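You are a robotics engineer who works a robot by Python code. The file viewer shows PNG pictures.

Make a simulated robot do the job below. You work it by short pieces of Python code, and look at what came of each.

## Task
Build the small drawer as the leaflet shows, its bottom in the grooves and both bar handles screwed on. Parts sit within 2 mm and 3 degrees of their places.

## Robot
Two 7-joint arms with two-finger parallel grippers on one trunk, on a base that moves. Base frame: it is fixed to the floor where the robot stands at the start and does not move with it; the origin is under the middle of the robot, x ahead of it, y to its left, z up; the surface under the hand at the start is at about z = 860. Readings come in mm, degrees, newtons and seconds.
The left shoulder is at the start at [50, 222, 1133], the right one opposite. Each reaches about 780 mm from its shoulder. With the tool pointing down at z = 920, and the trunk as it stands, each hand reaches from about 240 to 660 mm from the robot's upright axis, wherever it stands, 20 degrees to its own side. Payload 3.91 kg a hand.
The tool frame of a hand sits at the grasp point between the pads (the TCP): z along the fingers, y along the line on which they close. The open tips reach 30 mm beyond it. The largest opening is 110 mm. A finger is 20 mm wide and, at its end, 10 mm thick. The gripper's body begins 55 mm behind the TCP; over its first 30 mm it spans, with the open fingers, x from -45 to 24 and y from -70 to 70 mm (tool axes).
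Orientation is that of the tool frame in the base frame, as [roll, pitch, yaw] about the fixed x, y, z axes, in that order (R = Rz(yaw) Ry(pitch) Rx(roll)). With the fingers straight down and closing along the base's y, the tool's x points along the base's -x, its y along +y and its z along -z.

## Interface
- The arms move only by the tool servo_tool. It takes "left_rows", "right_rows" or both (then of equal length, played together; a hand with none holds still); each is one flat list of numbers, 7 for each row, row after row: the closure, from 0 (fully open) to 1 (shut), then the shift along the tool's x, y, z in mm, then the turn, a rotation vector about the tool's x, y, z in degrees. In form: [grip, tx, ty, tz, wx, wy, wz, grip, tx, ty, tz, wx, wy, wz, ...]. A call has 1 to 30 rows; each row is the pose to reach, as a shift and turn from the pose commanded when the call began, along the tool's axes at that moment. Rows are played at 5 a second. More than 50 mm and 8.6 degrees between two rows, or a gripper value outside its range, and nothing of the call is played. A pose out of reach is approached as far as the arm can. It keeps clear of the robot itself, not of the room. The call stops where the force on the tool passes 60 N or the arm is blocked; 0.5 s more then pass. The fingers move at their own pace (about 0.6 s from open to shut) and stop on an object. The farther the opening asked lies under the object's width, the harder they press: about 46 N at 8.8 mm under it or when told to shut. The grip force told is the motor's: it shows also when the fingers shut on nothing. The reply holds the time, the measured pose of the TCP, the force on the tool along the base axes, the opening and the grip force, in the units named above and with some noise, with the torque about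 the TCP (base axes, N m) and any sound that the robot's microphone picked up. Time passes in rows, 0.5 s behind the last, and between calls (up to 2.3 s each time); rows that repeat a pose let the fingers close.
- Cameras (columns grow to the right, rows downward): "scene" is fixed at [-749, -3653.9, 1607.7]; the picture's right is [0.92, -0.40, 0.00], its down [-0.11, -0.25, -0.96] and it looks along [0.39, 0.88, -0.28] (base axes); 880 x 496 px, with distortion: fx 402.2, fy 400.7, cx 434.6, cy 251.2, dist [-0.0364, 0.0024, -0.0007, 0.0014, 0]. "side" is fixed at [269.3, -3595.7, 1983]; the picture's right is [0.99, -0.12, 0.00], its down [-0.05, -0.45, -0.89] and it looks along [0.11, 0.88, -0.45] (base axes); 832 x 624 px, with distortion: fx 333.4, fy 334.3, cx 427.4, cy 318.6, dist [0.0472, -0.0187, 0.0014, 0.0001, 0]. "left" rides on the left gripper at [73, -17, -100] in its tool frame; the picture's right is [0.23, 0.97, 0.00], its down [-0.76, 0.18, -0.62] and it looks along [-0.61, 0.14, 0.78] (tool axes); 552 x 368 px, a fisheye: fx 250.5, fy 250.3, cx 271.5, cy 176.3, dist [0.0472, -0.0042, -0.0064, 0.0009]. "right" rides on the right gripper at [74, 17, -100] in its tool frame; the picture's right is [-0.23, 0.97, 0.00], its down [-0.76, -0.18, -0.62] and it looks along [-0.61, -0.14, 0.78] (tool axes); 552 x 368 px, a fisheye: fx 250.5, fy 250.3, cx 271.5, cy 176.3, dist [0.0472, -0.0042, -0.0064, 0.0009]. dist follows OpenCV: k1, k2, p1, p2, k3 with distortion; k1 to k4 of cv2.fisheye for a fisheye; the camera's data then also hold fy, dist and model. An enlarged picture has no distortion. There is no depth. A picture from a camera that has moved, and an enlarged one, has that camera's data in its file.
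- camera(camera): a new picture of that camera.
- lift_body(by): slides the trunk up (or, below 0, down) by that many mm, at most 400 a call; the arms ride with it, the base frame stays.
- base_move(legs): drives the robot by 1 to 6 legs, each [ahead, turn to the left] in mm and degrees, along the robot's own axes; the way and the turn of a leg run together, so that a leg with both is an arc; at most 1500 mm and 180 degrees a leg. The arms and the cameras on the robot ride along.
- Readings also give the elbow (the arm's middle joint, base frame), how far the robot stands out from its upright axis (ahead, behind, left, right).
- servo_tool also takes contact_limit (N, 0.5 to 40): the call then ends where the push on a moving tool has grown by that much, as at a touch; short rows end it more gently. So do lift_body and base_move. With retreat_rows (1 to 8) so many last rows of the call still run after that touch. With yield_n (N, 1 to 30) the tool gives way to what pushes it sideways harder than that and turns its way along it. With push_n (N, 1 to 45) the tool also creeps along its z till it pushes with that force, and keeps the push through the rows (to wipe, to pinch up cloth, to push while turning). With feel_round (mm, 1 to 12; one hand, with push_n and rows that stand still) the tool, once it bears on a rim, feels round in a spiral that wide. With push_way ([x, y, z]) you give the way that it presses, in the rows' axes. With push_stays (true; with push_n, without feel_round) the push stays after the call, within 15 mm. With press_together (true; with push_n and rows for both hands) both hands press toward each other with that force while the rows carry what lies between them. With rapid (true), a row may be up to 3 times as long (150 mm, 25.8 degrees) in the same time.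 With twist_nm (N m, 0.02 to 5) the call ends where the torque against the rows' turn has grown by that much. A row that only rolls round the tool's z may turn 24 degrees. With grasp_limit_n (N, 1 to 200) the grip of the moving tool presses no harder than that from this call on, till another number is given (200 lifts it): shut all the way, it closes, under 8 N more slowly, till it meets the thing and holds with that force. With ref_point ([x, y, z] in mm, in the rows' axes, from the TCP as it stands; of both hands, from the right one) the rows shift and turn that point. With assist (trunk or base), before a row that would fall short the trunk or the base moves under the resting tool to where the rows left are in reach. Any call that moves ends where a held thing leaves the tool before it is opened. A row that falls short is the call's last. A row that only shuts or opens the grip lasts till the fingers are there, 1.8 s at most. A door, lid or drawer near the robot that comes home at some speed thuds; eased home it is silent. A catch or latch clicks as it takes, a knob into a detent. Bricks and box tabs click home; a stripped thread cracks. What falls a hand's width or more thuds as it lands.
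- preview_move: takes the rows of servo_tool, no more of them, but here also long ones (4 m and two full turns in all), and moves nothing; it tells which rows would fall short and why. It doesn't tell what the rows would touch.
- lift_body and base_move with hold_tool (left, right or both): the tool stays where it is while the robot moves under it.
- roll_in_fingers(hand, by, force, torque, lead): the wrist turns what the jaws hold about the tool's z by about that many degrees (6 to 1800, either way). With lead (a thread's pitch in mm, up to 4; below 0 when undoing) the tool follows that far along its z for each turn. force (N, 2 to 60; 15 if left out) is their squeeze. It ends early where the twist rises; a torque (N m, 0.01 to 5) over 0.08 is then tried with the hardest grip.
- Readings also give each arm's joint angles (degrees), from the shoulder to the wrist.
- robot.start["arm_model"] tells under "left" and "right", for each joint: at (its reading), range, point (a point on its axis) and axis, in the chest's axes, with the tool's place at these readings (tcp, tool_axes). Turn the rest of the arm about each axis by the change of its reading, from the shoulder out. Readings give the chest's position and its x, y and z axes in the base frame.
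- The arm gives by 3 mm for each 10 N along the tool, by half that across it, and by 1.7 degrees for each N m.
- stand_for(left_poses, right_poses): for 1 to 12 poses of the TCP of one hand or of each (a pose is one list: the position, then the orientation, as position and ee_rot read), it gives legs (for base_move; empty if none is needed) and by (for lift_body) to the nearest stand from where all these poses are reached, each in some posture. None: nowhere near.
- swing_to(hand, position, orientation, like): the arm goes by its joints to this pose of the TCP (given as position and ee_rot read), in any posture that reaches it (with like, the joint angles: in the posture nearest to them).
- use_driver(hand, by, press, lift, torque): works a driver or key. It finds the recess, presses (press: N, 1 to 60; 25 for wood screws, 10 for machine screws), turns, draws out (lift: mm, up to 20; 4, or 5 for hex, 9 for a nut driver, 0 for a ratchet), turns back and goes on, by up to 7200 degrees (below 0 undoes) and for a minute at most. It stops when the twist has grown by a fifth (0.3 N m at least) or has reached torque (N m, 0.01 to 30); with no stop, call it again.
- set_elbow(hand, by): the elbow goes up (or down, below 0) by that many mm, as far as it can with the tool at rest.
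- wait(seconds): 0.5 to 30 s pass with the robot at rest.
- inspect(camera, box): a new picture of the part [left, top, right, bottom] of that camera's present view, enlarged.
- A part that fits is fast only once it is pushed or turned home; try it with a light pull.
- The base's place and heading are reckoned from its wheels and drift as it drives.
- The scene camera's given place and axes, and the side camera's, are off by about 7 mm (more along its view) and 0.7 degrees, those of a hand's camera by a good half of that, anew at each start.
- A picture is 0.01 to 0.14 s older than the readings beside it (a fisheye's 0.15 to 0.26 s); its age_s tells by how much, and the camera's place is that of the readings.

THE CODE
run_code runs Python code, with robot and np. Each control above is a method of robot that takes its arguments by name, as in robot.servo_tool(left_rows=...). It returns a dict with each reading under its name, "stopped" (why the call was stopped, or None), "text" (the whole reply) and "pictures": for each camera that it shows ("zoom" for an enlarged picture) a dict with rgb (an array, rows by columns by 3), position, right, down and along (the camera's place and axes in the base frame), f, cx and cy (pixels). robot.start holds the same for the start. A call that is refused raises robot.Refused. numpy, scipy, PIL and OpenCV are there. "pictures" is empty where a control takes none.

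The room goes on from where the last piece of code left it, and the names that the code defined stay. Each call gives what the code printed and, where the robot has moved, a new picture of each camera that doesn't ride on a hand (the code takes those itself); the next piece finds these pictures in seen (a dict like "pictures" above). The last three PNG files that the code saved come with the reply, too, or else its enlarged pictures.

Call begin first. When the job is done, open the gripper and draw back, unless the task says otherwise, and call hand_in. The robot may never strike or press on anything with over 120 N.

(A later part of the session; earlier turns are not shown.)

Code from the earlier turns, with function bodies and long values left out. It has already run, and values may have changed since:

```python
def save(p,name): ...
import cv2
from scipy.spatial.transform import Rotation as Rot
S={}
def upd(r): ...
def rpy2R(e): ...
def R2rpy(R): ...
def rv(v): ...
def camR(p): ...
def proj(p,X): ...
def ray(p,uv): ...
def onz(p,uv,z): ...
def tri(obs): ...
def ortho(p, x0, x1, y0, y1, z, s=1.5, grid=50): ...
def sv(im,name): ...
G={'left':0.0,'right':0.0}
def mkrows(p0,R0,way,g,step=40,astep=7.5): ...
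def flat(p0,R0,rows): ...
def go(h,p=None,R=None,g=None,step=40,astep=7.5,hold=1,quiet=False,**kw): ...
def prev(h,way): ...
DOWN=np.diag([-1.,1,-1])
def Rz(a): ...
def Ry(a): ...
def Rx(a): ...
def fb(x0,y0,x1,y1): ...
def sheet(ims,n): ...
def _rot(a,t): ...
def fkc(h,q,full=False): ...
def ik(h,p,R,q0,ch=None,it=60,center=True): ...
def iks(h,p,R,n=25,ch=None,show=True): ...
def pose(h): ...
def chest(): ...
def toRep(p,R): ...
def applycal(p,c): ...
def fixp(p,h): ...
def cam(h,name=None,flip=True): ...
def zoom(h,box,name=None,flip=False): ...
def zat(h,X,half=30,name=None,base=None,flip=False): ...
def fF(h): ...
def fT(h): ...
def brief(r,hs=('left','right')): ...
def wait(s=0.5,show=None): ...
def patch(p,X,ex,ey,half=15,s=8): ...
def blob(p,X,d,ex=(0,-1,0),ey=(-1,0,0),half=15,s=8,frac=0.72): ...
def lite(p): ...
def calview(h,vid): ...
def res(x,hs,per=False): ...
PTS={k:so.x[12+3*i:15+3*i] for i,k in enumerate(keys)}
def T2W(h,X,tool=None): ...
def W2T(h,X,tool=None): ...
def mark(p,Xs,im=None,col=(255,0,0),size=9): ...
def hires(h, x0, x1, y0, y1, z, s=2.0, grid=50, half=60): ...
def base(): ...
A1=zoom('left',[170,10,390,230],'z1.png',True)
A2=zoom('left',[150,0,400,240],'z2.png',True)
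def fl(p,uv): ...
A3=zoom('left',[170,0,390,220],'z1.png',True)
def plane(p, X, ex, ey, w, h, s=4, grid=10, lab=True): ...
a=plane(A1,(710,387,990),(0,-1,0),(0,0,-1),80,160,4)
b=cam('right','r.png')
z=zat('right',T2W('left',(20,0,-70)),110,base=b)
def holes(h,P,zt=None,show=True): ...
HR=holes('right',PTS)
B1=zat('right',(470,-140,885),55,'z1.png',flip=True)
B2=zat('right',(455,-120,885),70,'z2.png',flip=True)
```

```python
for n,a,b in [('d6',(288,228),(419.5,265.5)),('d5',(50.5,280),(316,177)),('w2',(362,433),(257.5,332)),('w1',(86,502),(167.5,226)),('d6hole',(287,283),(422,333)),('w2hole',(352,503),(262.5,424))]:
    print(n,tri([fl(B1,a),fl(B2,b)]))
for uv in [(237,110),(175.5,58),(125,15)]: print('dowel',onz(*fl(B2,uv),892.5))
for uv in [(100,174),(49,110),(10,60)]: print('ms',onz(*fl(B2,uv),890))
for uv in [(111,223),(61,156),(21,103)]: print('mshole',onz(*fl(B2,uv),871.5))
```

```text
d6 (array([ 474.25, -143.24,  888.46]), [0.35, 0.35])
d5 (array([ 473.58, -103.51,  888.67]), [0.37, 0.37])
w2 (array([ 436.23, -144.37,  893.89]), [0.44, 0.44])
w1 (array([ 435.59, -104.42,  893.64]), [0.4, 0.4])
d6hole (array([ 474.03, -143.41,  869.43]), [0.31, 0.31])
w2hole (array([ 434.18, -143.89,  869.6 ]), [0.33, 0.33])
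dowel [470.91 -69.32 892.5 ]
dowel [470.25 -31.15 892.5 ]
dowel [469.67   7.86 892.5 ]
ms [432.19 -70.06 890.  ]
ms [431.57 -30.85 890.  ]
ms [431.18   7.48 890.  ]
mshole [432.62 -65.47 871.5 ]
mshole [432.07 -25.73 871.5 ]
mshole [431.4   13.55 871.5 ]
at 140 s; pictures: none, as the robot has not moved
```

```python
def gw(w): return float(np.clip(1-w/110.,0,1))
def fine(h,p,R=None,n=2,tol=0.25,show=True,**kw):
    if R is None: R=pose(h)[1]
    p=np.array(p,float)
    for i in range(n+1):
        r=go(h,p,R,hold=2,quiet=True,**kw)
        if r['stopped']: break
        q,Q=pose(h)
        if np.linalg.norm(q-p)<tol and np.degrees(np.linalg.norm(Rot.from_matrix(Q.T@R).as_rotvec()))<0.15: break
    if show: brief(r,(h,))
    return r
def rel(h,d=(0,0,0),w=(0,0,0),n=1,hold=0,g=None,show=True,**kw):
    # shift d and turn w given in bench axes, from the commanded pose
    p0,R0=pose(h)
    if g is not None: G[h]=g
    dl=R0.T@np.array(d,float); wl=R0.T@np.array(w,float); rows=[]
    for i in list(range(1,n+1))+[n]*hold: rows+=[float(G[h])]+[float(x) for x in dl*i/n]+[float(x) for x in wl*i/n]
    r=upd(robot.servo_tool(**{h+'_rows':rows},**kw))
    if show or r['stopped']: brief(r,(h,))
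    return r
def grip(h,w,hold=4,**kw): return rel(h,g=gw(w),hold=hold,**kw)
DW=[np.array([474.2-0.65*i,-143.3+39.8*i,888.5]) for i in range(6)]
go('right',DW[0]+[0,0,60],DOWN,g=gw(26),quiet=True)
fine('right',DW[0]+[0,0,40],DOWN)
fine('right',DW[0]+[0,0,18],DOWN)
z=zat('right',T2W('right',(0,0,28)),40); sv(mark(z,T2W('right',[(0,0,18),(0,0,30),(0,0,37)]))[::-1,::-1].copy(),'z1.png')
```

```text
t=145 stop=None | r p=[ 474.3 -142.8  927.8] z=[ 0.005  0.    -1.   ] x=[-1.   -0.   -0.01] F=[-0.2  1.   0.8] T=[ 0.    0.   -0.02] w=26.5 g=0
t=147 stop=None | r p=[ 473.3 -142.6  907.5] z=[ 0.002  0.002 -1.   ] x=[-1. -0. -0.] F=[0.  0.9 0.1] T=[ 0.03  0.01 -0.01] w=26.5 g=0
at 147 s; pictures: scene, side, z1.png
```

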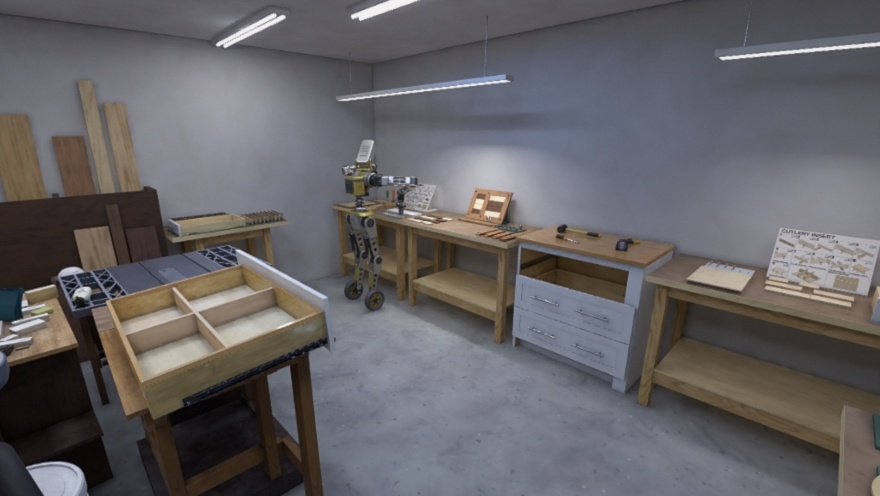

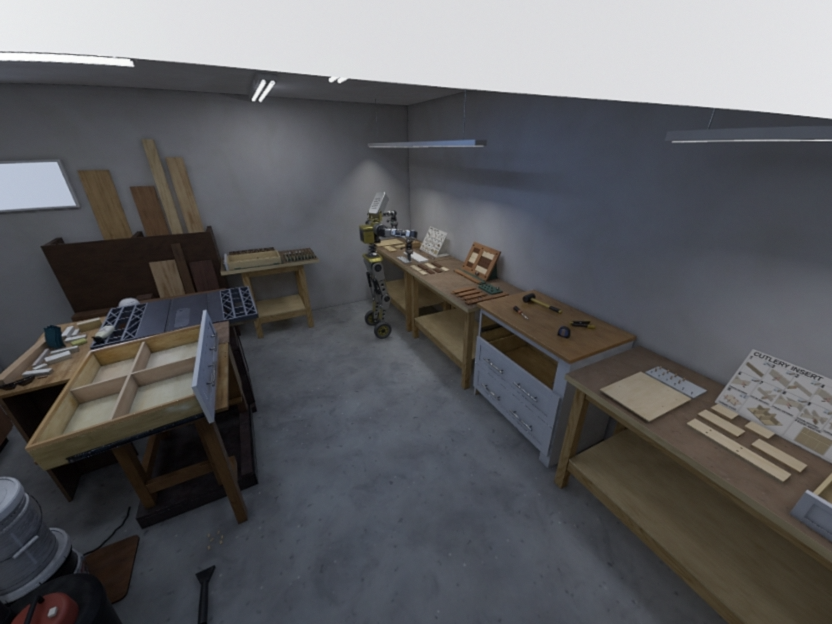

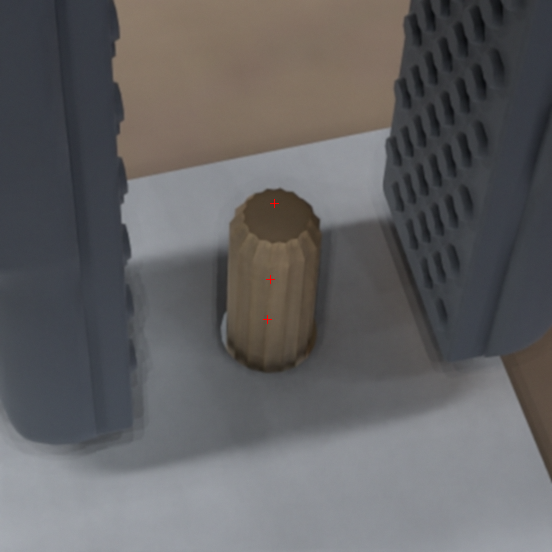

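```python
rel('right',(0,0,25),hold=2)
def pp(h,s=''):
    p,R=pose(h); print(s,np.round(p,1),np.round(np.degrees(Rot.from_matrix(R@DOWN.T).as_rotvec()),2),S[h+'_joint angles'],np.round(chest()[0],1))
pp('right','start')
for d in [(0,0,0),(0,0,0),(.5,0,0),(.5,0,0),(.5,0,0),(.5,0,0),(-.5,0,0),(-.5,0,0),(-.5,0,0),(-.5,0,0),(0,.5,0),(0,.5,0),(0,.5,0),(0,-.5,0),(0,-.5,0),(0,-.5,0),(0,0,.5),(0,0,.5),(0,0,-.5),(0,0,-.5)]:
    rel('right',d,hold=2,show=False); pp('right',str(d))
wait(2); pp('right','wait')
```

```text
t=148 stop=None | r p=[ 473.1 -141.   932.8] z=[ 0.003  0.002 -1.   ] x=[-1. -0. -0.] F=[-0.4 -0.3 -0.7] T=[-0.02  0.02  0.  ] w=26.5 g=0
start [ 473.1 -141.   932.8] [ 0.1 -0.2  0.2] [90.7, 40.8, -115.1, 118.8, 77.9, -68.2, 80.3] [ 119.8   -0.4 1239.4]
(0, 0, 0) [ 472.9 -140.9  932.5] [ 0.1 -0.1  0.2] [90.6, 40.8, -115.1, 118.7, 77.9, -68.2, 80.3] [ 119.6   -0.3 1239.4]
(0, 0, 0) [ 472.9 -140.8  932.5] [ 0.1 -0.1  0.2] [90.6, 40.8, -115.1, 118.7, 77.9, -68.2, 80.3] [ 119.6   -0.3 1239.4]
(0.5, 0, 0) [ 472.9 -140.9  932.5] [ 0.1 -0.1  0.2] [90.6, 40.8, -115.1, 118.7, 77.9, -68.2, 80.3] [ 119.6   -0.3 1239.4]
(0.5, 0, 0) [ 473.8 -141.6  932.4] [ 0.1 -0.1  0.2] [90.6, 40.7, -115.0, 118.4, 78.0, -68.2, 80.0] [ 119.6   -0.3 1239.4]
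(0.5, 0, 0) [ 475.1 -143.3  932.5] [ 0.1 -0.1  0.2] [90.6, 40.8, -115.0, 118.3, 78.1, -68.1, 79.8] [ 119.6   -0.3 1239.4]
(0.5, 0, 0) [ 475.2 -143.4  932.5] [ 0.1 -0.1  0.2] [90.6, 40.8, -115.0, 118.3, 78.1, -68.1, 79.8] [ 119.6   -0.3 1239.4]
(-0.5, 0, 0) [ 475.2 -143.4  932.5] [ 0.1 -0.1  0.2] [90.6, 40.8, -115.0, 118.3, 78.1, -68.1, 79.8] [ 119.6   -0.3 1239.4]
(-0.5, 0, 0) [ 475.2 -143.4  932.5] [ 0.1 -0.1  0.2] [90.6, 40.8, -115.0, 118.3, 78.1, -68.1, 79.8] [ 119.6   -0.3 1239.4]
(-0.5, 0, 0) [ 474.4 -141.4  932.4] [ 0.1 -0.1  0.2] [90.6, 40.7, -115.0, 118.4, 78.0, -68.2, 80.0] [ 119.6   -0.3 1239.4]
(-0.5, 0, 0) [ 473.8 -141.7  932.4] [ 0.1 -0.1  0.2] [90.6, 40.8, -115.0, 118.5, 77.9, -68.2, 80.1] [ 119.6   -0.3 1239.4]
(0, 0.5, 0) [ 473.8 -141.6  932.4] [ 0.1 -0.1  0.2] [90.6, 40.8, -115.0, 118.5, 77.9, -68.2, 80.1] [ 119.6   -0.3 1239.4]
(0, 0.5, 0) [ 474.2 -142.8  933.3] [ 0.1 -0.1  0.2] [90.7, 40.8, -114.9, 118.6, 78.1, -68.3, 80.1] [ 119.6   -0.3 1239.4]
(0, 0.5, 0) [ 473.5 -140.6  931.3] [ 0.1 -0.1  0.2] [90.6, 40.6, -114.9, 118.5, 78.0, -68.3, 80.2] [ 119.6   -0.3 1239.4]
(0, -0.5, 0) [ 473.5 -140.6  931.4] [ 0.1 -0.1  0.2] [90.6, 40.7, -114.9, 118.5, 78.0, -68.3, 80.2] [ 119.6   -0.3 1239.4]
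(0, -0.5, 0) [ 473.7 -141.1  932.2] [ 0.1 -0.1  0.2] [90.6, 40.8, -114.9, 118.4, 78.1, -68.3, 79.9] [ 119.6   -0.3 1239.4]
(0, -0.5, 0) [ 474.1 -142.2  932.5] [ 0.1 -0.1  0.2] [90.6, 41.0, -115.0, 118.6, 78.0, -68.3, 80.0] [ 119.6   -0.3 1239.4]
(0, 0, 0.5) [ 474.1 -142.2  932.5] [ 0.1 -0.1  0.2] [90.6, 40.9, -115.0, 118.6, 78.0, -68.3, 80.0] [ 119.6   -0.3 1239.4]
(0, 0, 0.5) [ 473.3 -143.6  933.7] [ 0.1 -0.1  0.2] [90.7, 41.2, -114.9, 118.9, 78.0, -68.4, 80.0] [ 119.6   -0.3 1239.4]
(0, 0, -0.5) [ 474.1 -144.   932.3] [ 0.1 -0.1  0.2] [90.6, 40.9, -114.9, 118.6, 78.0, -68.3, 80.0] [ 119.6   -0.3 1239.4]
(0, 0, -0.5) [ 473.8 -143.1  931.7] [ 0.1 -0.1  0.2] [90.5, 40.9, -115.0, 118.5, 77.8, -68.2, 80.0] [ 119.6   -0.3 1239.4]
wait [ 473.7 -143.1  931.7] [ 0.1 -0.1  0.2] [90.5, 40.9, -115.0, 118.5, 77.8, -68.2, 80.0] [ 119.6   -0.3 1239.4]
at 164 s; pictures: scene, side
```

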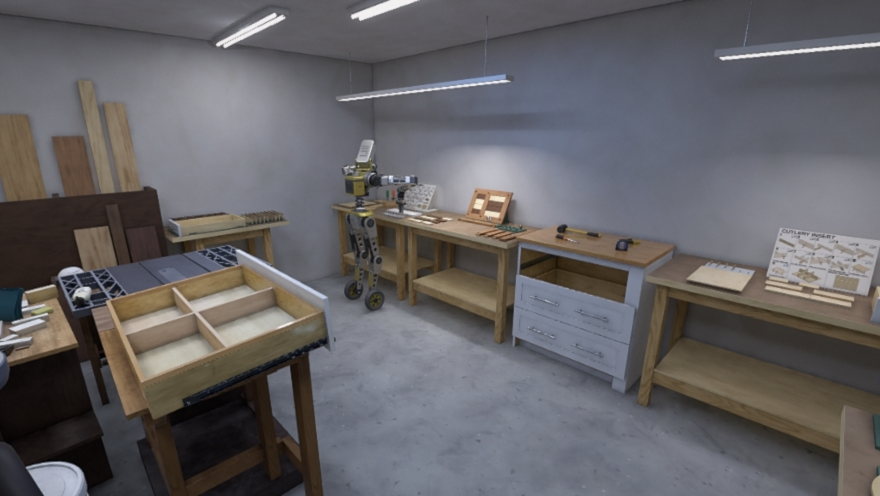

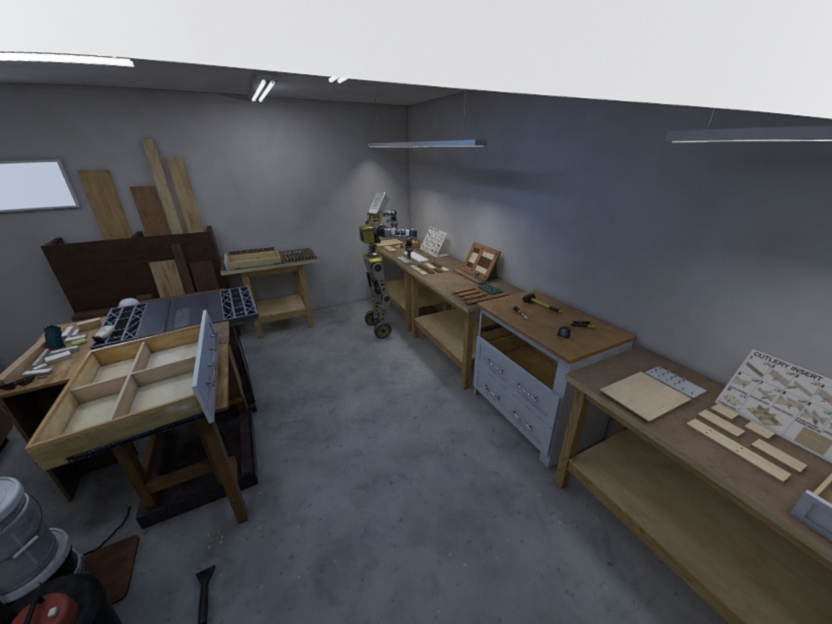

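```python
def fine(h,p,R=None,n=10,tol=(0.6,0.6,0.8),show=True,atol=0.35,**kw):
    # first move by the reading, then re-draw the landing scatter while steering the mean
    if R is None: R=pose(h)[1]
    p=np.array(p,float); tol=np.ones(3)*tol
    r=go(h,p,R,hold=2,quiet=True,**kw); errs=[]; off=np.zeros(3)
    for i in range(n):
        if r['stopped'] or 'out of reach' in r['text']: break
        q,Q=pose(h); e=q-p; w=np.degrees(Rot.from_matrix(R@Q.T).as_rotvec())
        if np.all(np.abs(e)<tol) and np.linalg.norm(w)<atol: break
        errs.append(e-off); d=-np.mean(errs[-6:],0)*(len(errs[-6:])/(len(errs[-6:])+0.7))-off
        if np.linalg.norm(d)<1.05:
            k=int(np.argmax(tol)); j=np.zeros(3); j[k]=1.1*(-1 if (off+np.mean(errs,0))[k]>0 else 1); d[k]=j[k]
        off=off+d
        r=rel(h,d,w if np.linalg.norm(w)>0.25 else (0,0,0),hold=2,show=False)
    if show: print('tries',i,end=' '); brief(r,(h,))
    return r
fine('right',DW[0]+[0,0,18],DOWN,tol=(0.6,0.6,1.2))
grip('right',0)
rel('right',(0,0,15),n=3); rel('right',(0,0,30),n=2)
z=zat('right',T2W('right',(0,0,36)),40); sv(mark(z,T2W('right',[(0,0,18),(0,0,30),(0,0,48)]))[::-1,::-1].copy(),'z1.png')
```

```text
tries 3 t=167 stop=None | r p=[ 473.6 -143.   907.4] z=[-0.     0.002 -1.   ] x=[-1. -0.  0.] F=[0.2 0.6 0.8] T=[-0.03  0.   -0.02] w=26.5 g=0
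t=168 stop=None | r p=[ 473.6 -143.   907.4] z=[-0.     0.002 -1.   ] x=[-1. -0.  0.] F=[ 0.7 -0.1  0.2] T=[-0.03  0.01  0.01] w=5.9 g=46
t=169 stop=None | r p=[ 473.6 -142.8  922.9] z=[-0.     0.002 -1.   ] x=[-1. -0.  0.] F=[0.1 0.2 0. ] T=[ 0.01 -0.04 -0.03] w=5.9 g=45
t=170 stop=None | r p=[ 473.5 -143.1  953.6] z=[-0.     0.002 -1.   ] x=[-1. -0.  0.] F=[-0.3 -0.9  0.6] T=[ 0.01 -0.    0.01] w=5.9 g=47
at 170 s; pictures: scene, side, z1.png
```

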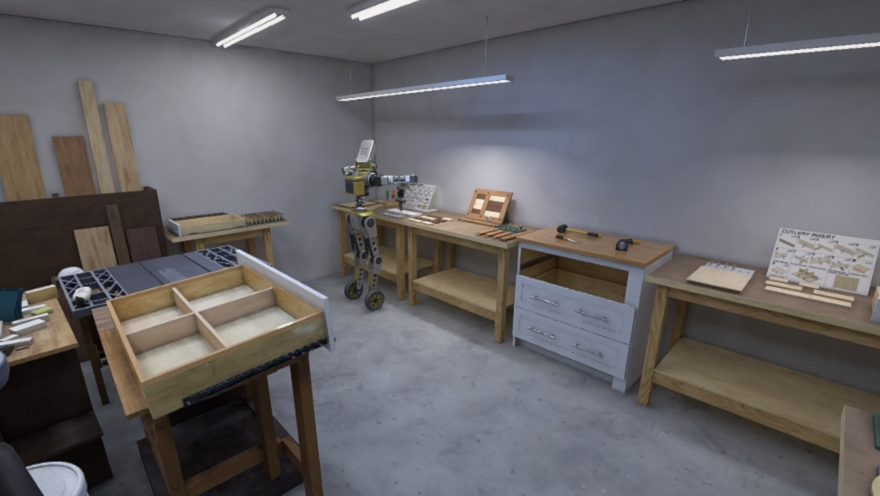

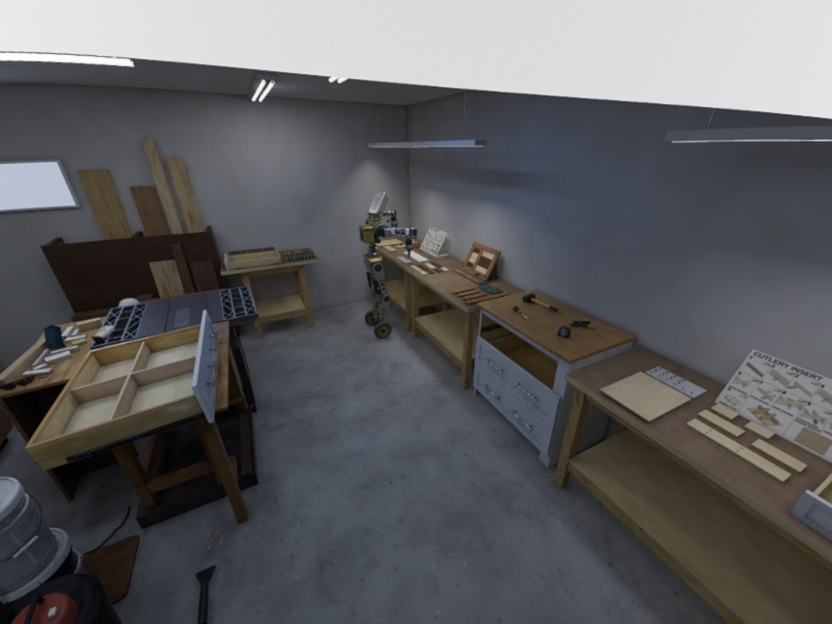

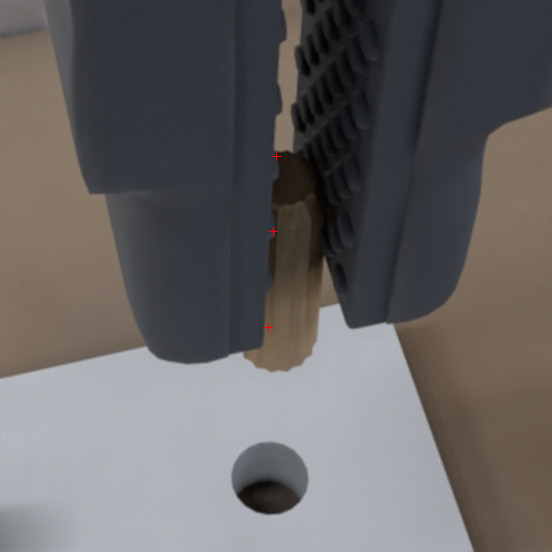

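```python
def tplane(h,z,X,ex,ey,w,hh,s=10,grid=5):
    p,R=z['tool']; return plane(z,R@np.array(X,float)+p,R@np.array(ex,float),R@np.array(ey,float),w,hh,s,grid)
a=tplane('right',z,(-0.6,0,35),(0,-1,0),(0,0,1),40,50,12)
TIP=np.array([-0.6,-0.8,48.8])
go('right',HR['D3']-DOWN@TIP+[0,0,25],DOWN,quiet=True); wait()
H1_=holes('right',HR)
z=zat('right',T2W('right',(0,0,55)),40); sv(np.hstack([cv2.resize(a,(442,552)),mark(z,[T2W('right',TIP),HR['D3']])[::-1,::-1]]),'z1.png')
```

```text
{'H2': ([615.72, 41.95], [-0.64, 0.88]), 'H3': ([617.88, -46.46], [-0.49, 0.6]), 'H4': ([620.16, -142.47], [-0.4, 0.33]), 'D3': ([627.11, -184.65], [-0.34, 0.23]), 'D4': ([591.28, -185.55], [-0.47, 0.21])}
at 172 s; pictures: scene, side, z1.png
```

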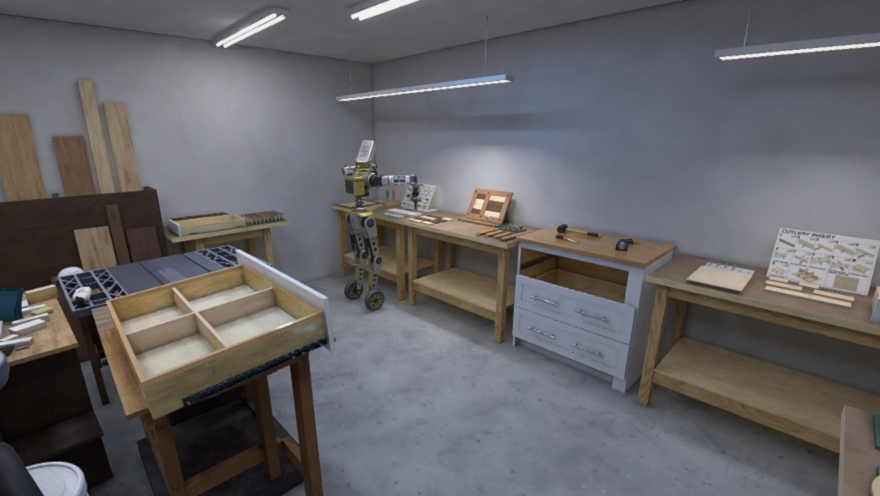

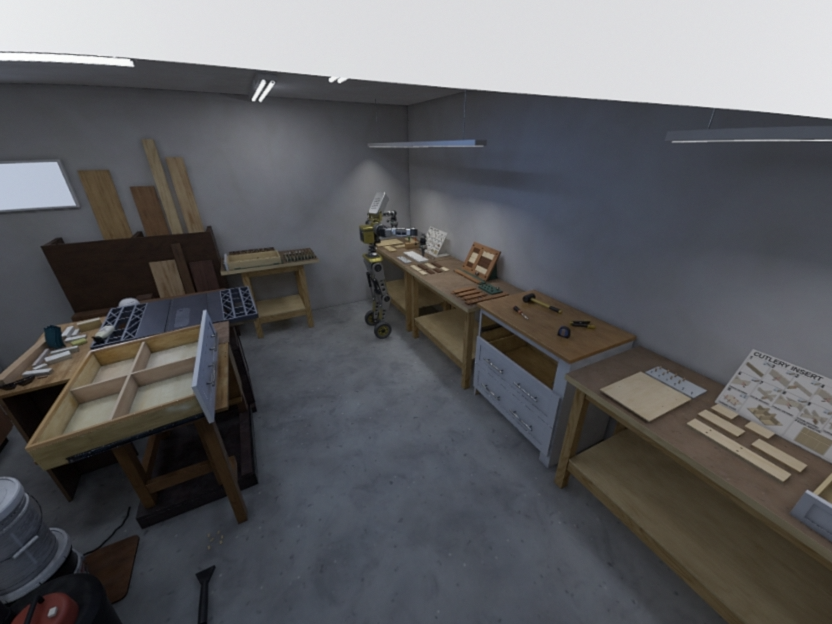

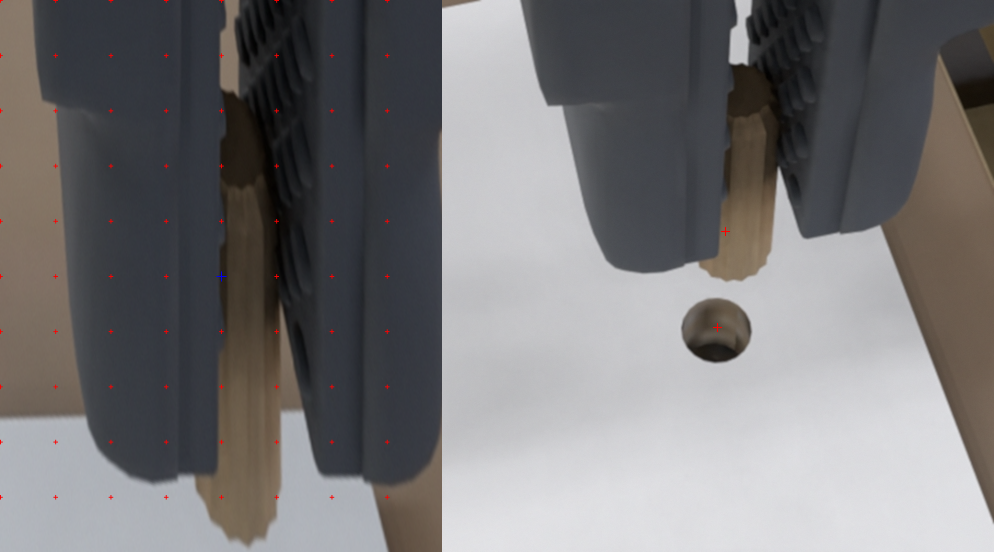

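```python
TIP=np.array([0.8,-1.6,50.3])
fine('right',H1_['D3']-DOWN@TIP+[0,0,2.5],DOWN,tol=(0.5,0.5,1.2))
z=zat('right',T2W('right',(0,0,45)),30,'z1.png',flip=True)
def push(h,f,rows=5,feel=None,way=None,show=True,**kw):
    if feel: kw['feel_round']=feel
    if way is not None: kw['push_way']=[float(x) for x in pose(h)[1].T@np.array(way,float)]
    r=upd(robot.servo_tool(**{h+'_rows':[float(G[h]),0,0,0,0,0,0]*rows},push_n=f,**kw))
    if show: brief(r,(h,))
    return r
push('right',15,feel=3)
z=zat('right',T2W('right',(0,0,45)),30,'z2.png',flip=True)
```

```text
tries 3 t=175 stop=None | r p=[ 627.9 -183.2  928.5] z=[-0.     0.002 -1.   ] x=[-1. -0.  0.] F=[ 0.3 -1.1  0.7] T=[0.03 0.01 0.02] w=5.9 g=46
t=180 stop=stopped in row 5 (right hand): it sank and bears again, or is held from two sides; the commanded pose is now the measured one | r p=[ 627.3 -185.8  918. ] z=[-0.    -0.007 -1.   ] x=[-1.    0.01  0.  ] F=[0.1 0.7 1.7] T=[0.06 0.05 0.01] w=5.9 g=47
   the right tool went since the first touch: [-0.7, -3.1, -7.9] / stopped in row 5 (right hand): it sank and bears again, or is held from two sides; the commanded pose is now the measured one
at 180 s; pictures: scene, side, z1.png, z2.png
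```

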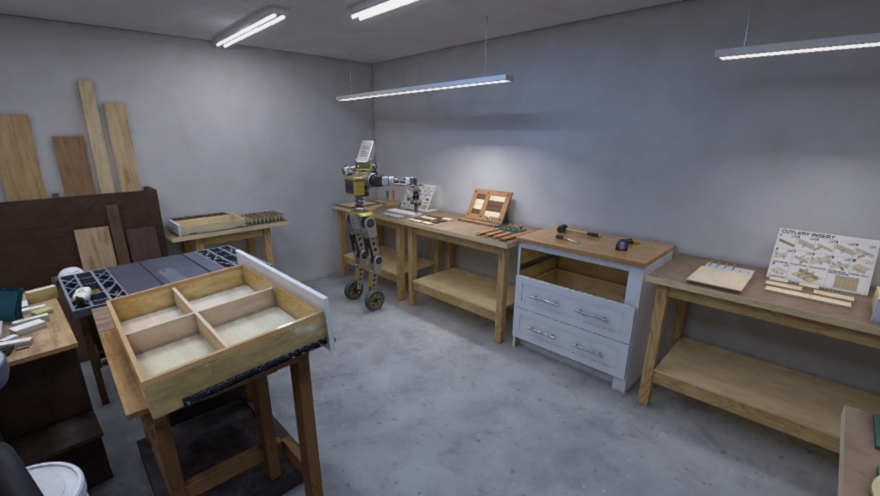

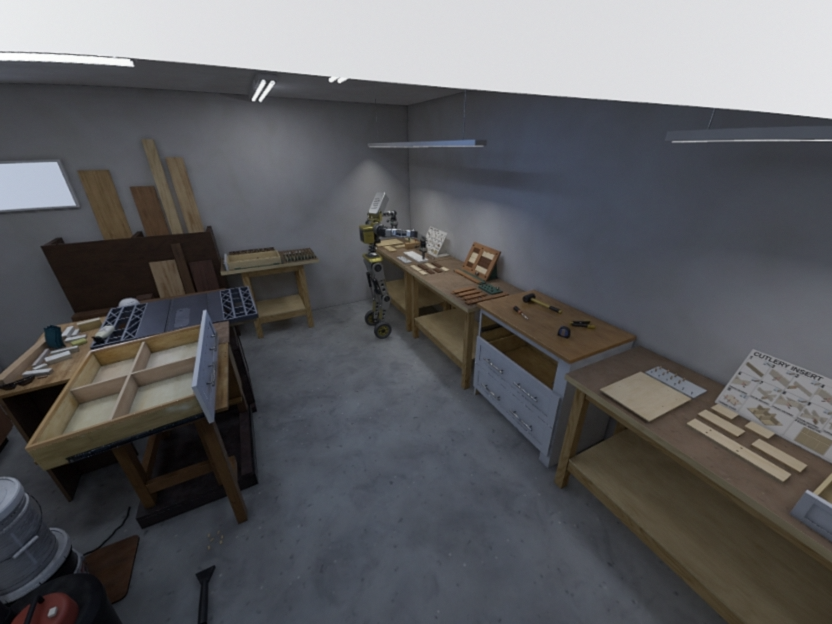

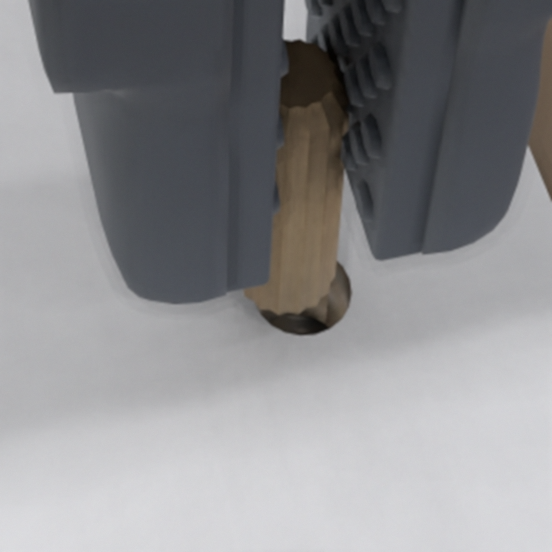

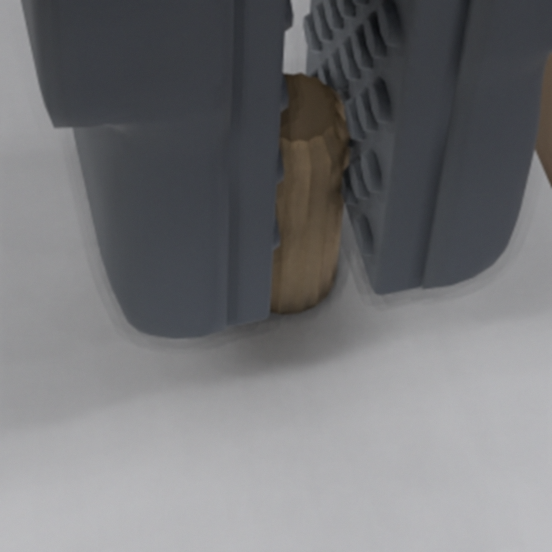

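```python
push('right',25,rows=10); push('right',40,rows=10)
z=zat('right',T2W('right',(0,0,45)),30,'z2.png',flip=True)
```

```text
t=182 stop=None | r p=[ 628.7 -185.9  909.3] z=[ 0.005 -0.002 -1.   ] x=[-1.    0.01 -0.01] F=[-3.9 -1.1 20.7] T=[0.02 0.13 0.04] w=6.0 g=46
t=184 stop=None | r p=[ 628.9 -184.8  908.9] z=[ 0.005 -0.002 -1.   ] x=[-1.    0.01 -0.01] F=[-5.8 -6.2 39.2] T=[0.12 0.37 0.  ] w=6.0 g=46
at 184 s; pictures: scene, side, z2.png
```

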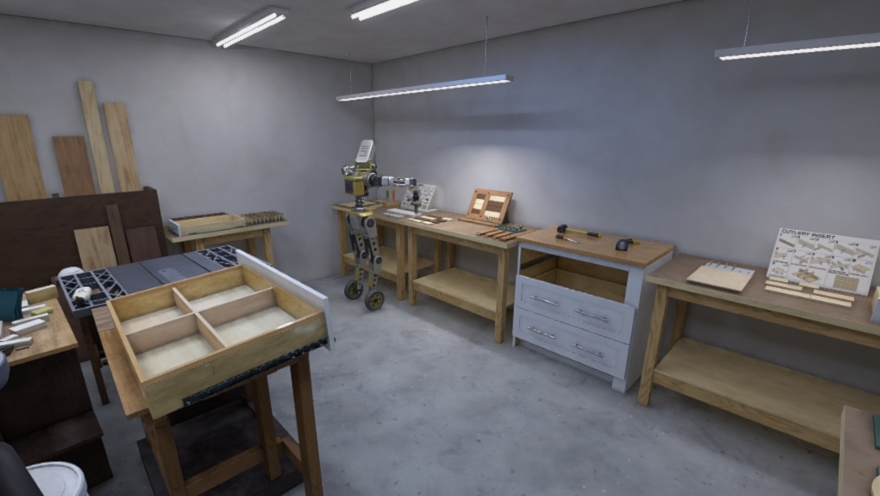

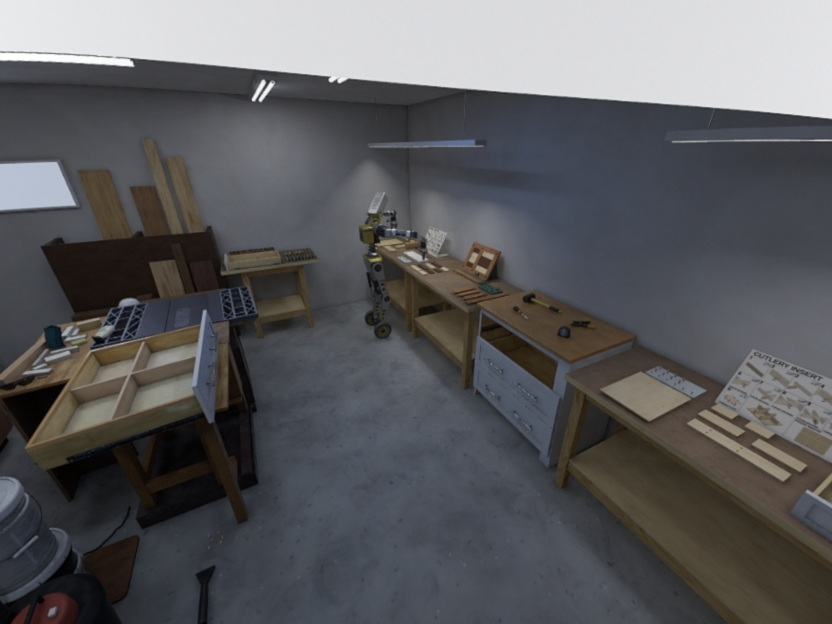

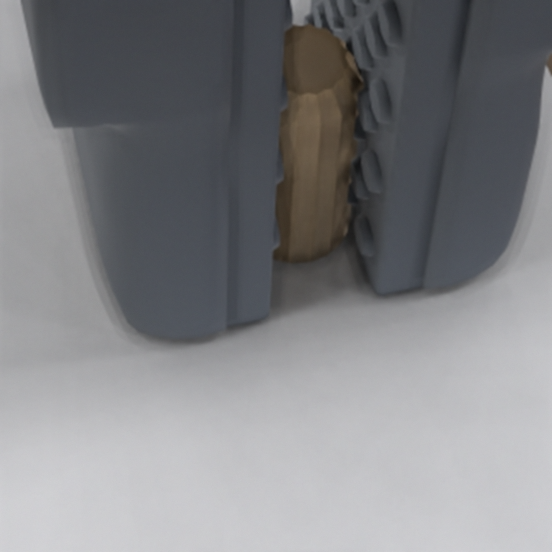

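```python
push('right',2,rows=8)
grip('right',26); rel('right',(0,0,40),n=2,hold=1)
grip('right',0)
go('right',(628,-184.5,935),DOWN)
rel('right',(0,0,-15),n=6,contact_limit=3)
push('right',10,rows=8); push('right',25,rows=8); push('right',40,rows=8); push('right',3,rows=8)
rel('right',(0,0,30),n=2,hold=2,g=gw(60))
# real motion against readings
for d in [(0,0,0),(1.1,0,0),(1.1,0,0),(-1.1,0,0),(-1.1,0,0),(0,0,1.1),(0,0,-1.1),(0,0,1.1),(0,0,-1.1),(0,1.1,0),(0,-1.1,0)]:
    rel('right',d,hold=3,show=False); o=holes('right',{'D4':H1_['D4'],'H4':H1_['H4']},show=False); print(d,np.round(pose('right')[0],1),[np.round(v[:2],2) for v in o.values()])
z=zat('right',(615,-175,880),45,'z2.png',flip=True)
```

```text
t=186 stop=None | r p=[ 628.4 -184.7  908.9] z=[ 0.  0. -1.] x=[-1.    0.01  0.  ] F=[ 2.3 -1.4  2.4] T=[ 0.18 -0.04 -0.11] w=6.0 g=46
t=187 stop=None | r p=[ 628.6 -186.5  907.9] z=[-0.005 -0.005 -1.   ] x=[-1.    0.01  0.01] F=[-0.4 -1.6  5.2] T=[ 0.13 -0.    0.02] w=25.9 g=0
t=188 stop=None | r p=[ 627.5 -186.9  946.4] z=[-0.005 -0.009 -1.   ] x=[-1.    0.01  0.01] F=[0.4 0.2 0.9] T=[-0.04  0.    0.01] w=26.0 g=0
t=190 stop=None | r p=[ 627.5 -187.   946.5] z=[-0.005 -0.009 -1.   ] x=[-1.    0.01  0.01] F=[-0.5 -0.3 -0.8] T=[0.02 0.05 0.04] w=0.0 g=33
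t=190 stop=None | r p=[ 628.4 -182.1  934.5] z=[ 0.005  0.002 -1.   ] x=[-1.   -0.   -0.01] F=[ 0.2 -0.3 -0.4] T=[-0.02  0.01 -0.01] w=0.0 g=34
t=192 stop=stopped in row 5 (right hand): the force on the tool changed by as much as was asked; the commanded pose now lies on the row's line, as far along as the tool got | r p=[ 628.7 -181.9  927.1] z=[ 0.007  0.004 -1.   ] x=[-1.   -0.   -0.01] F=[-0.1  0.5  0.1] T=[-0.01  0.03  0.01] w=0.0 g=34
   stopped in row 5 (right hand): the force on the tool changed by as much as was asked; the commanded pose now lies on the row's line, as far along as the tool got
t=194 stop=None | r p=[ 627.7 -181.2  927.9] z=[ 0.01   0.007 -1.   ] x=[-1.   -0.   -0.01] F=[-1.9  0.1 10.5] T=[0.07 0.08 0.02] w=0.0 g=34
t=195 stop=None | r p=[ 629.1 -181.6  925.6] z=[ 0.012  0.007 -1.   ] x=[-1.   -0.   -0.01] F=[-3.2 -0.  24.7] T=[0.01 0.18 0.06] w=0.0 g=34
t=197 stop=None | r p=[ 629.2 -181.5  925.5] z=[ 0.012  0.009 -1.   ] x=[-1.   -0.   -0.01] F=[-7.9 -3.3 38.5] T=[-0.03  0.31  0.01] w=0.0 g=34
t=199 stop=None | r p=[ 628.1 -183.1  926.8] z=[ 0.009  0.005 -1.   ] x=[-1.   -0.   -0.01] F=[0.9 0.4 3.7] T=[ 0.04 -0.01 -0.02] w=0.0 g=34
t=200 stop=None | r p=[ 631.  -181.5  953.8] z=[ 0.003  0.002 -1.   ] x=[-1. -0. -0.] F=[ 0.3 -0.9 -0.4] T=[-0.03  0.   -0.02] w=60.0 g=0
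(0, 0, 0) [ 630.9 -181.5  953.3] [array([ 590.79, -179.32]), array([ 619.9 , -136.28])]
(1.1, 0, 0) [ 630.5 -182.9  954. ] [array([ 589.24, -179.17]), array([ 618.34, -136.09])]
(1.1, 0, 0) [ 630.5 -182.9  954. ] [array([ 589.28, -179.15]), array([ 618.38, -136.06])]
(-1.1, 0, 0) [ 630.5 -182.9  953.9] [array([ 589.28, -179.13]), array([ 618.38, -136.04])]
(-1.1, 0, 0) [ 629.9 -182.   954.1] [array([ 589.91, -180.64]), array([ 619.01, -137.48])]
(0, 0, 1.1) [ 630.4 -183.1  955.5] [array([ 590.14, -179.72]), array([ 619.43, -136.44])]
(0, 0, -1.1) [ 629.  -182.1  953.9] [array([ 590.88, -180.04]), array([ 619.97, -136.9 ])]
(0, 0, 1.1) [ 629.  -182.1  954.1] [array([ 590.86, -179.43]), array([ 620.2 , -136.02])]
(0, 0, -1.1) [ 629.2 -184.   953.4] [array([ 588.86, -180.25]), array([ 617.79, -137.41])]
(0, 1.1, 0) [ 627.9 -181.9  953.9] [array([ 590.23, -180.5 ]), array([ 619.25, -137.72])]
(0, -1.1, 0) [ 628.2 -183.8  953.3] [array([ 590.37, -179.7 ]), array([ 619.41, -136.66])]
at 210 s; pictures: scene, side, z2.png
```

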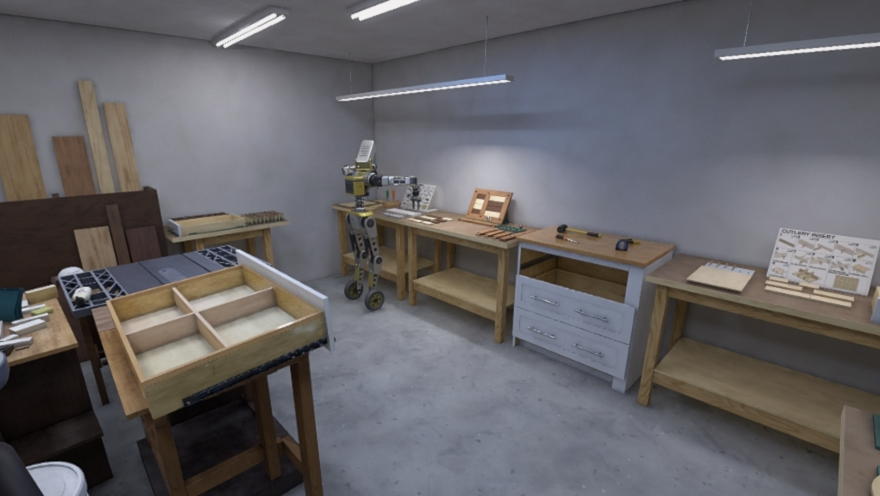

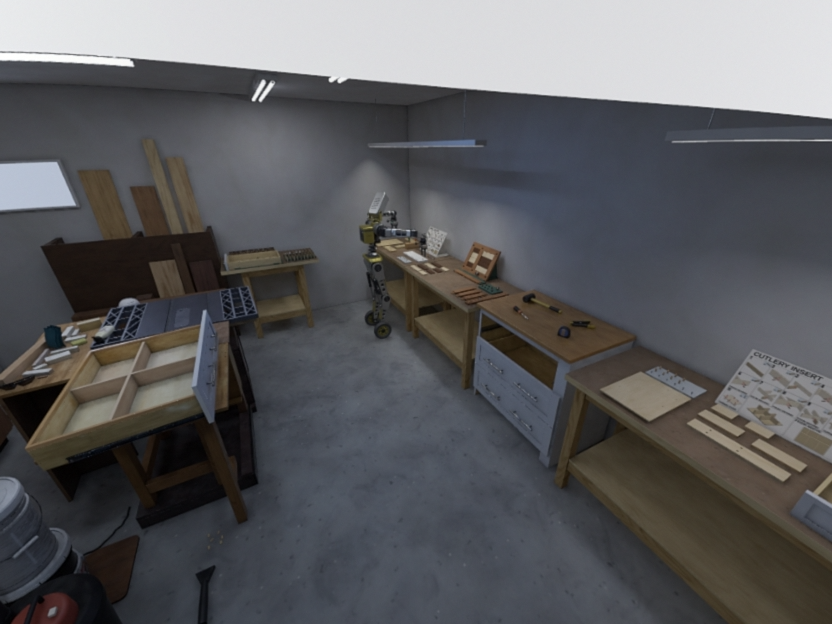

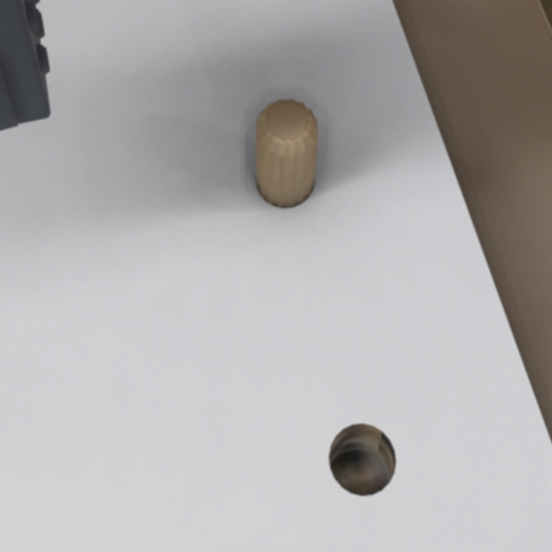

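```python
def dowel_top(h,X,name=None,half=25,b=None):
    # fit the top face of an upright dowel: returns the picture rectified on its plane
    z=zat(h,X,half,base=b); im=plane(z,X,(0,-1,0),(-1,0,0),24,24,14,2)
    return im
go('right',DW[1]+[0,0,55],DOWN,g=gw(26)); wait()
b=cam('right'); sv(np.hstack([dowel_top('right',DW[i],b=b) for i in (2,1)]+[dowel_top('right',np.array([474.03,-143.41,869.4]),b=b)]),'z1.png'); print(base(),chest()[0])
```

```text
t=212 stop=None | r p=[ 473.6 -103.5  941.8] z=[ 0.005  0.002 -1.   ] x=[-1.   -0.   -0.01] F=[-0.   0.9  0.4] T=[ 0.03 -0.01  0.  ] w=26.1 g=0
[118.41  -0.96   0.1 ] [ 120.57    0.28 1242.9 ]
at 212 s; pictures: scene, side, z1.png
```

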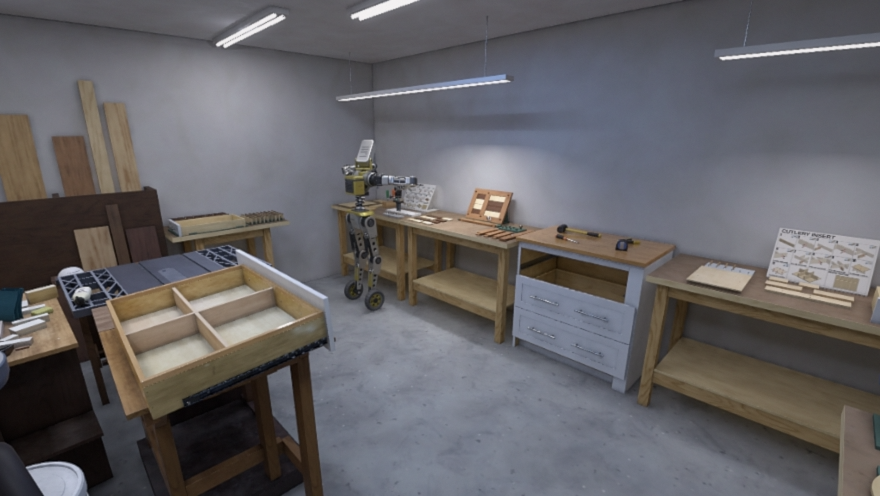

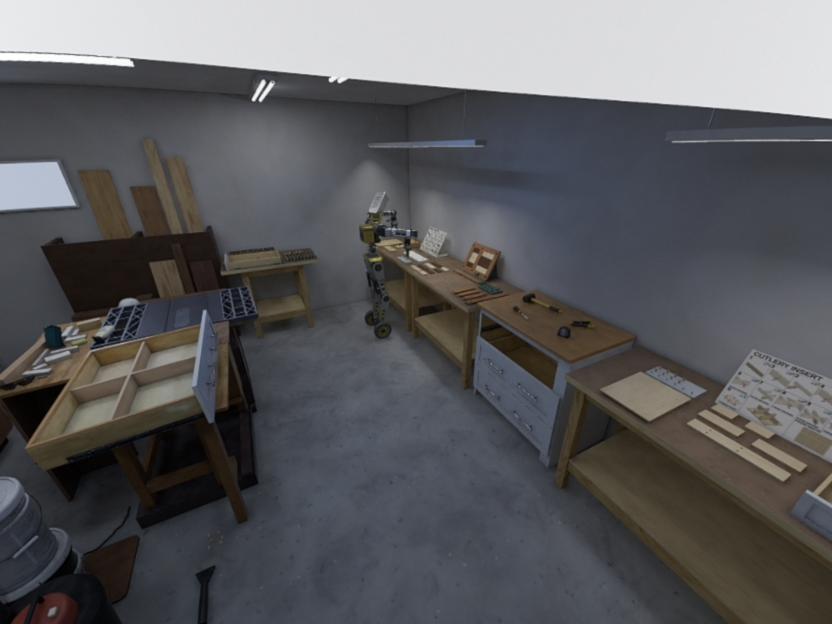

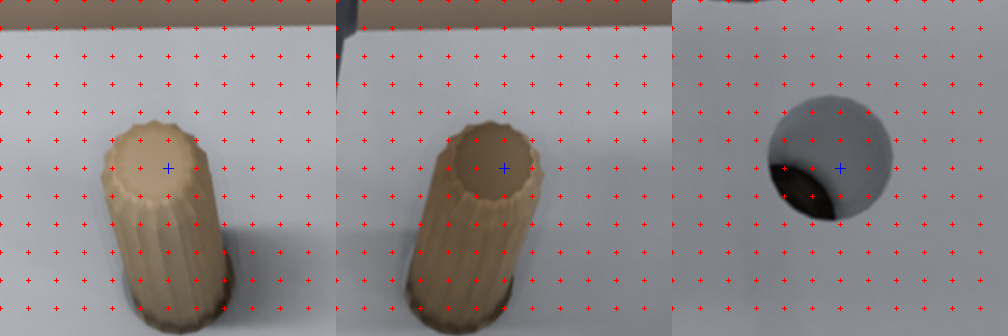

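```python
def pick_dowel(h,X,R=DOWN,off=(0,0,0)):
    go(h,X+[0,0,50],R,g=gw(26),quiet=True)
    fine(h,X+[0,0,18.5]-R@np.array(off),R,tol=(0.9,0.9,1.2),show=False)
    grip(h,0,show=False); rel(h,(0,0,15),n=3,show=False); rel(h,(0,0,35),n=2)
def set_dowel(h,key,P,TIP,R=DOWN,name='z1.png'):
    go(h,P[key]-R@TIP+[0,0,25],R,quiet=True); wait()
    o=holes(h,{key:P[key]}); X=o[key]
    fine(h,X-R@TIP+[0,0,2.5],R,tol=(0.6,0.6,1.2))
    a=zat(h,T2W(h,(0,0,45)),30)['rgb'][::-1,::-1]
    r=push(h,15,feel=3)
    b=zat(h,T2W(h,(0,0,45)),30)['rgb'][::-1,::-1]; sv(np.hstack([a,b]),name)
    return X
pick_dowel('right',DW[1]+[0.5,0.7,0],off=(0,-0.7,0))
PF={k:v+[-1.2,5.6,0] for k,v in H1_.items()}
X=set_dowel('right','D4',PF,np.array([0.5,-0.6,49.5]))
```

```text
t=219 stop=None | r p=[ 474.3 -102.1  957.9] z=[ 0.003  0.    -1.   ] x=[-1. -0. -0.] F=[-0.7  0.1  0. ] T=[-0.01 -0.01  0.02] w=5.9 g=46
{'D4': ([590.19, -180.44], [0.11, -0.48])}
tries 0 t=221 stop=None | r p=[ 590.9 -179.9  929.3] z=[-0.     0.002 -1.   ] x=[-1. -0.  0.] F=[-0.1 -0.1  0.5] T=[-0.04 -0.01  0.01] w=5.9 g=46
t=225 stop=stopped in row 5 (right hand): it sank and bears again, or is held from two sides; the commanded pose is now the measured one | r p=[ 590.  -181.1  914.5] z=[-0.002 -0.002 -1.   ] x=[-1. -0.  0.] F=[-0.5  0.8  2.5] T=[0.04 0.06 0.01] w=5.9 g=46
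   the right tool went since the first touch: [-0.1, -0.1, -6.1] / stopped in row 5 (right hand): it sank and bears again, or is held from two sides; the commanded pose is now the measured one
at 225 s; pictures: scene, side, z1.png
```

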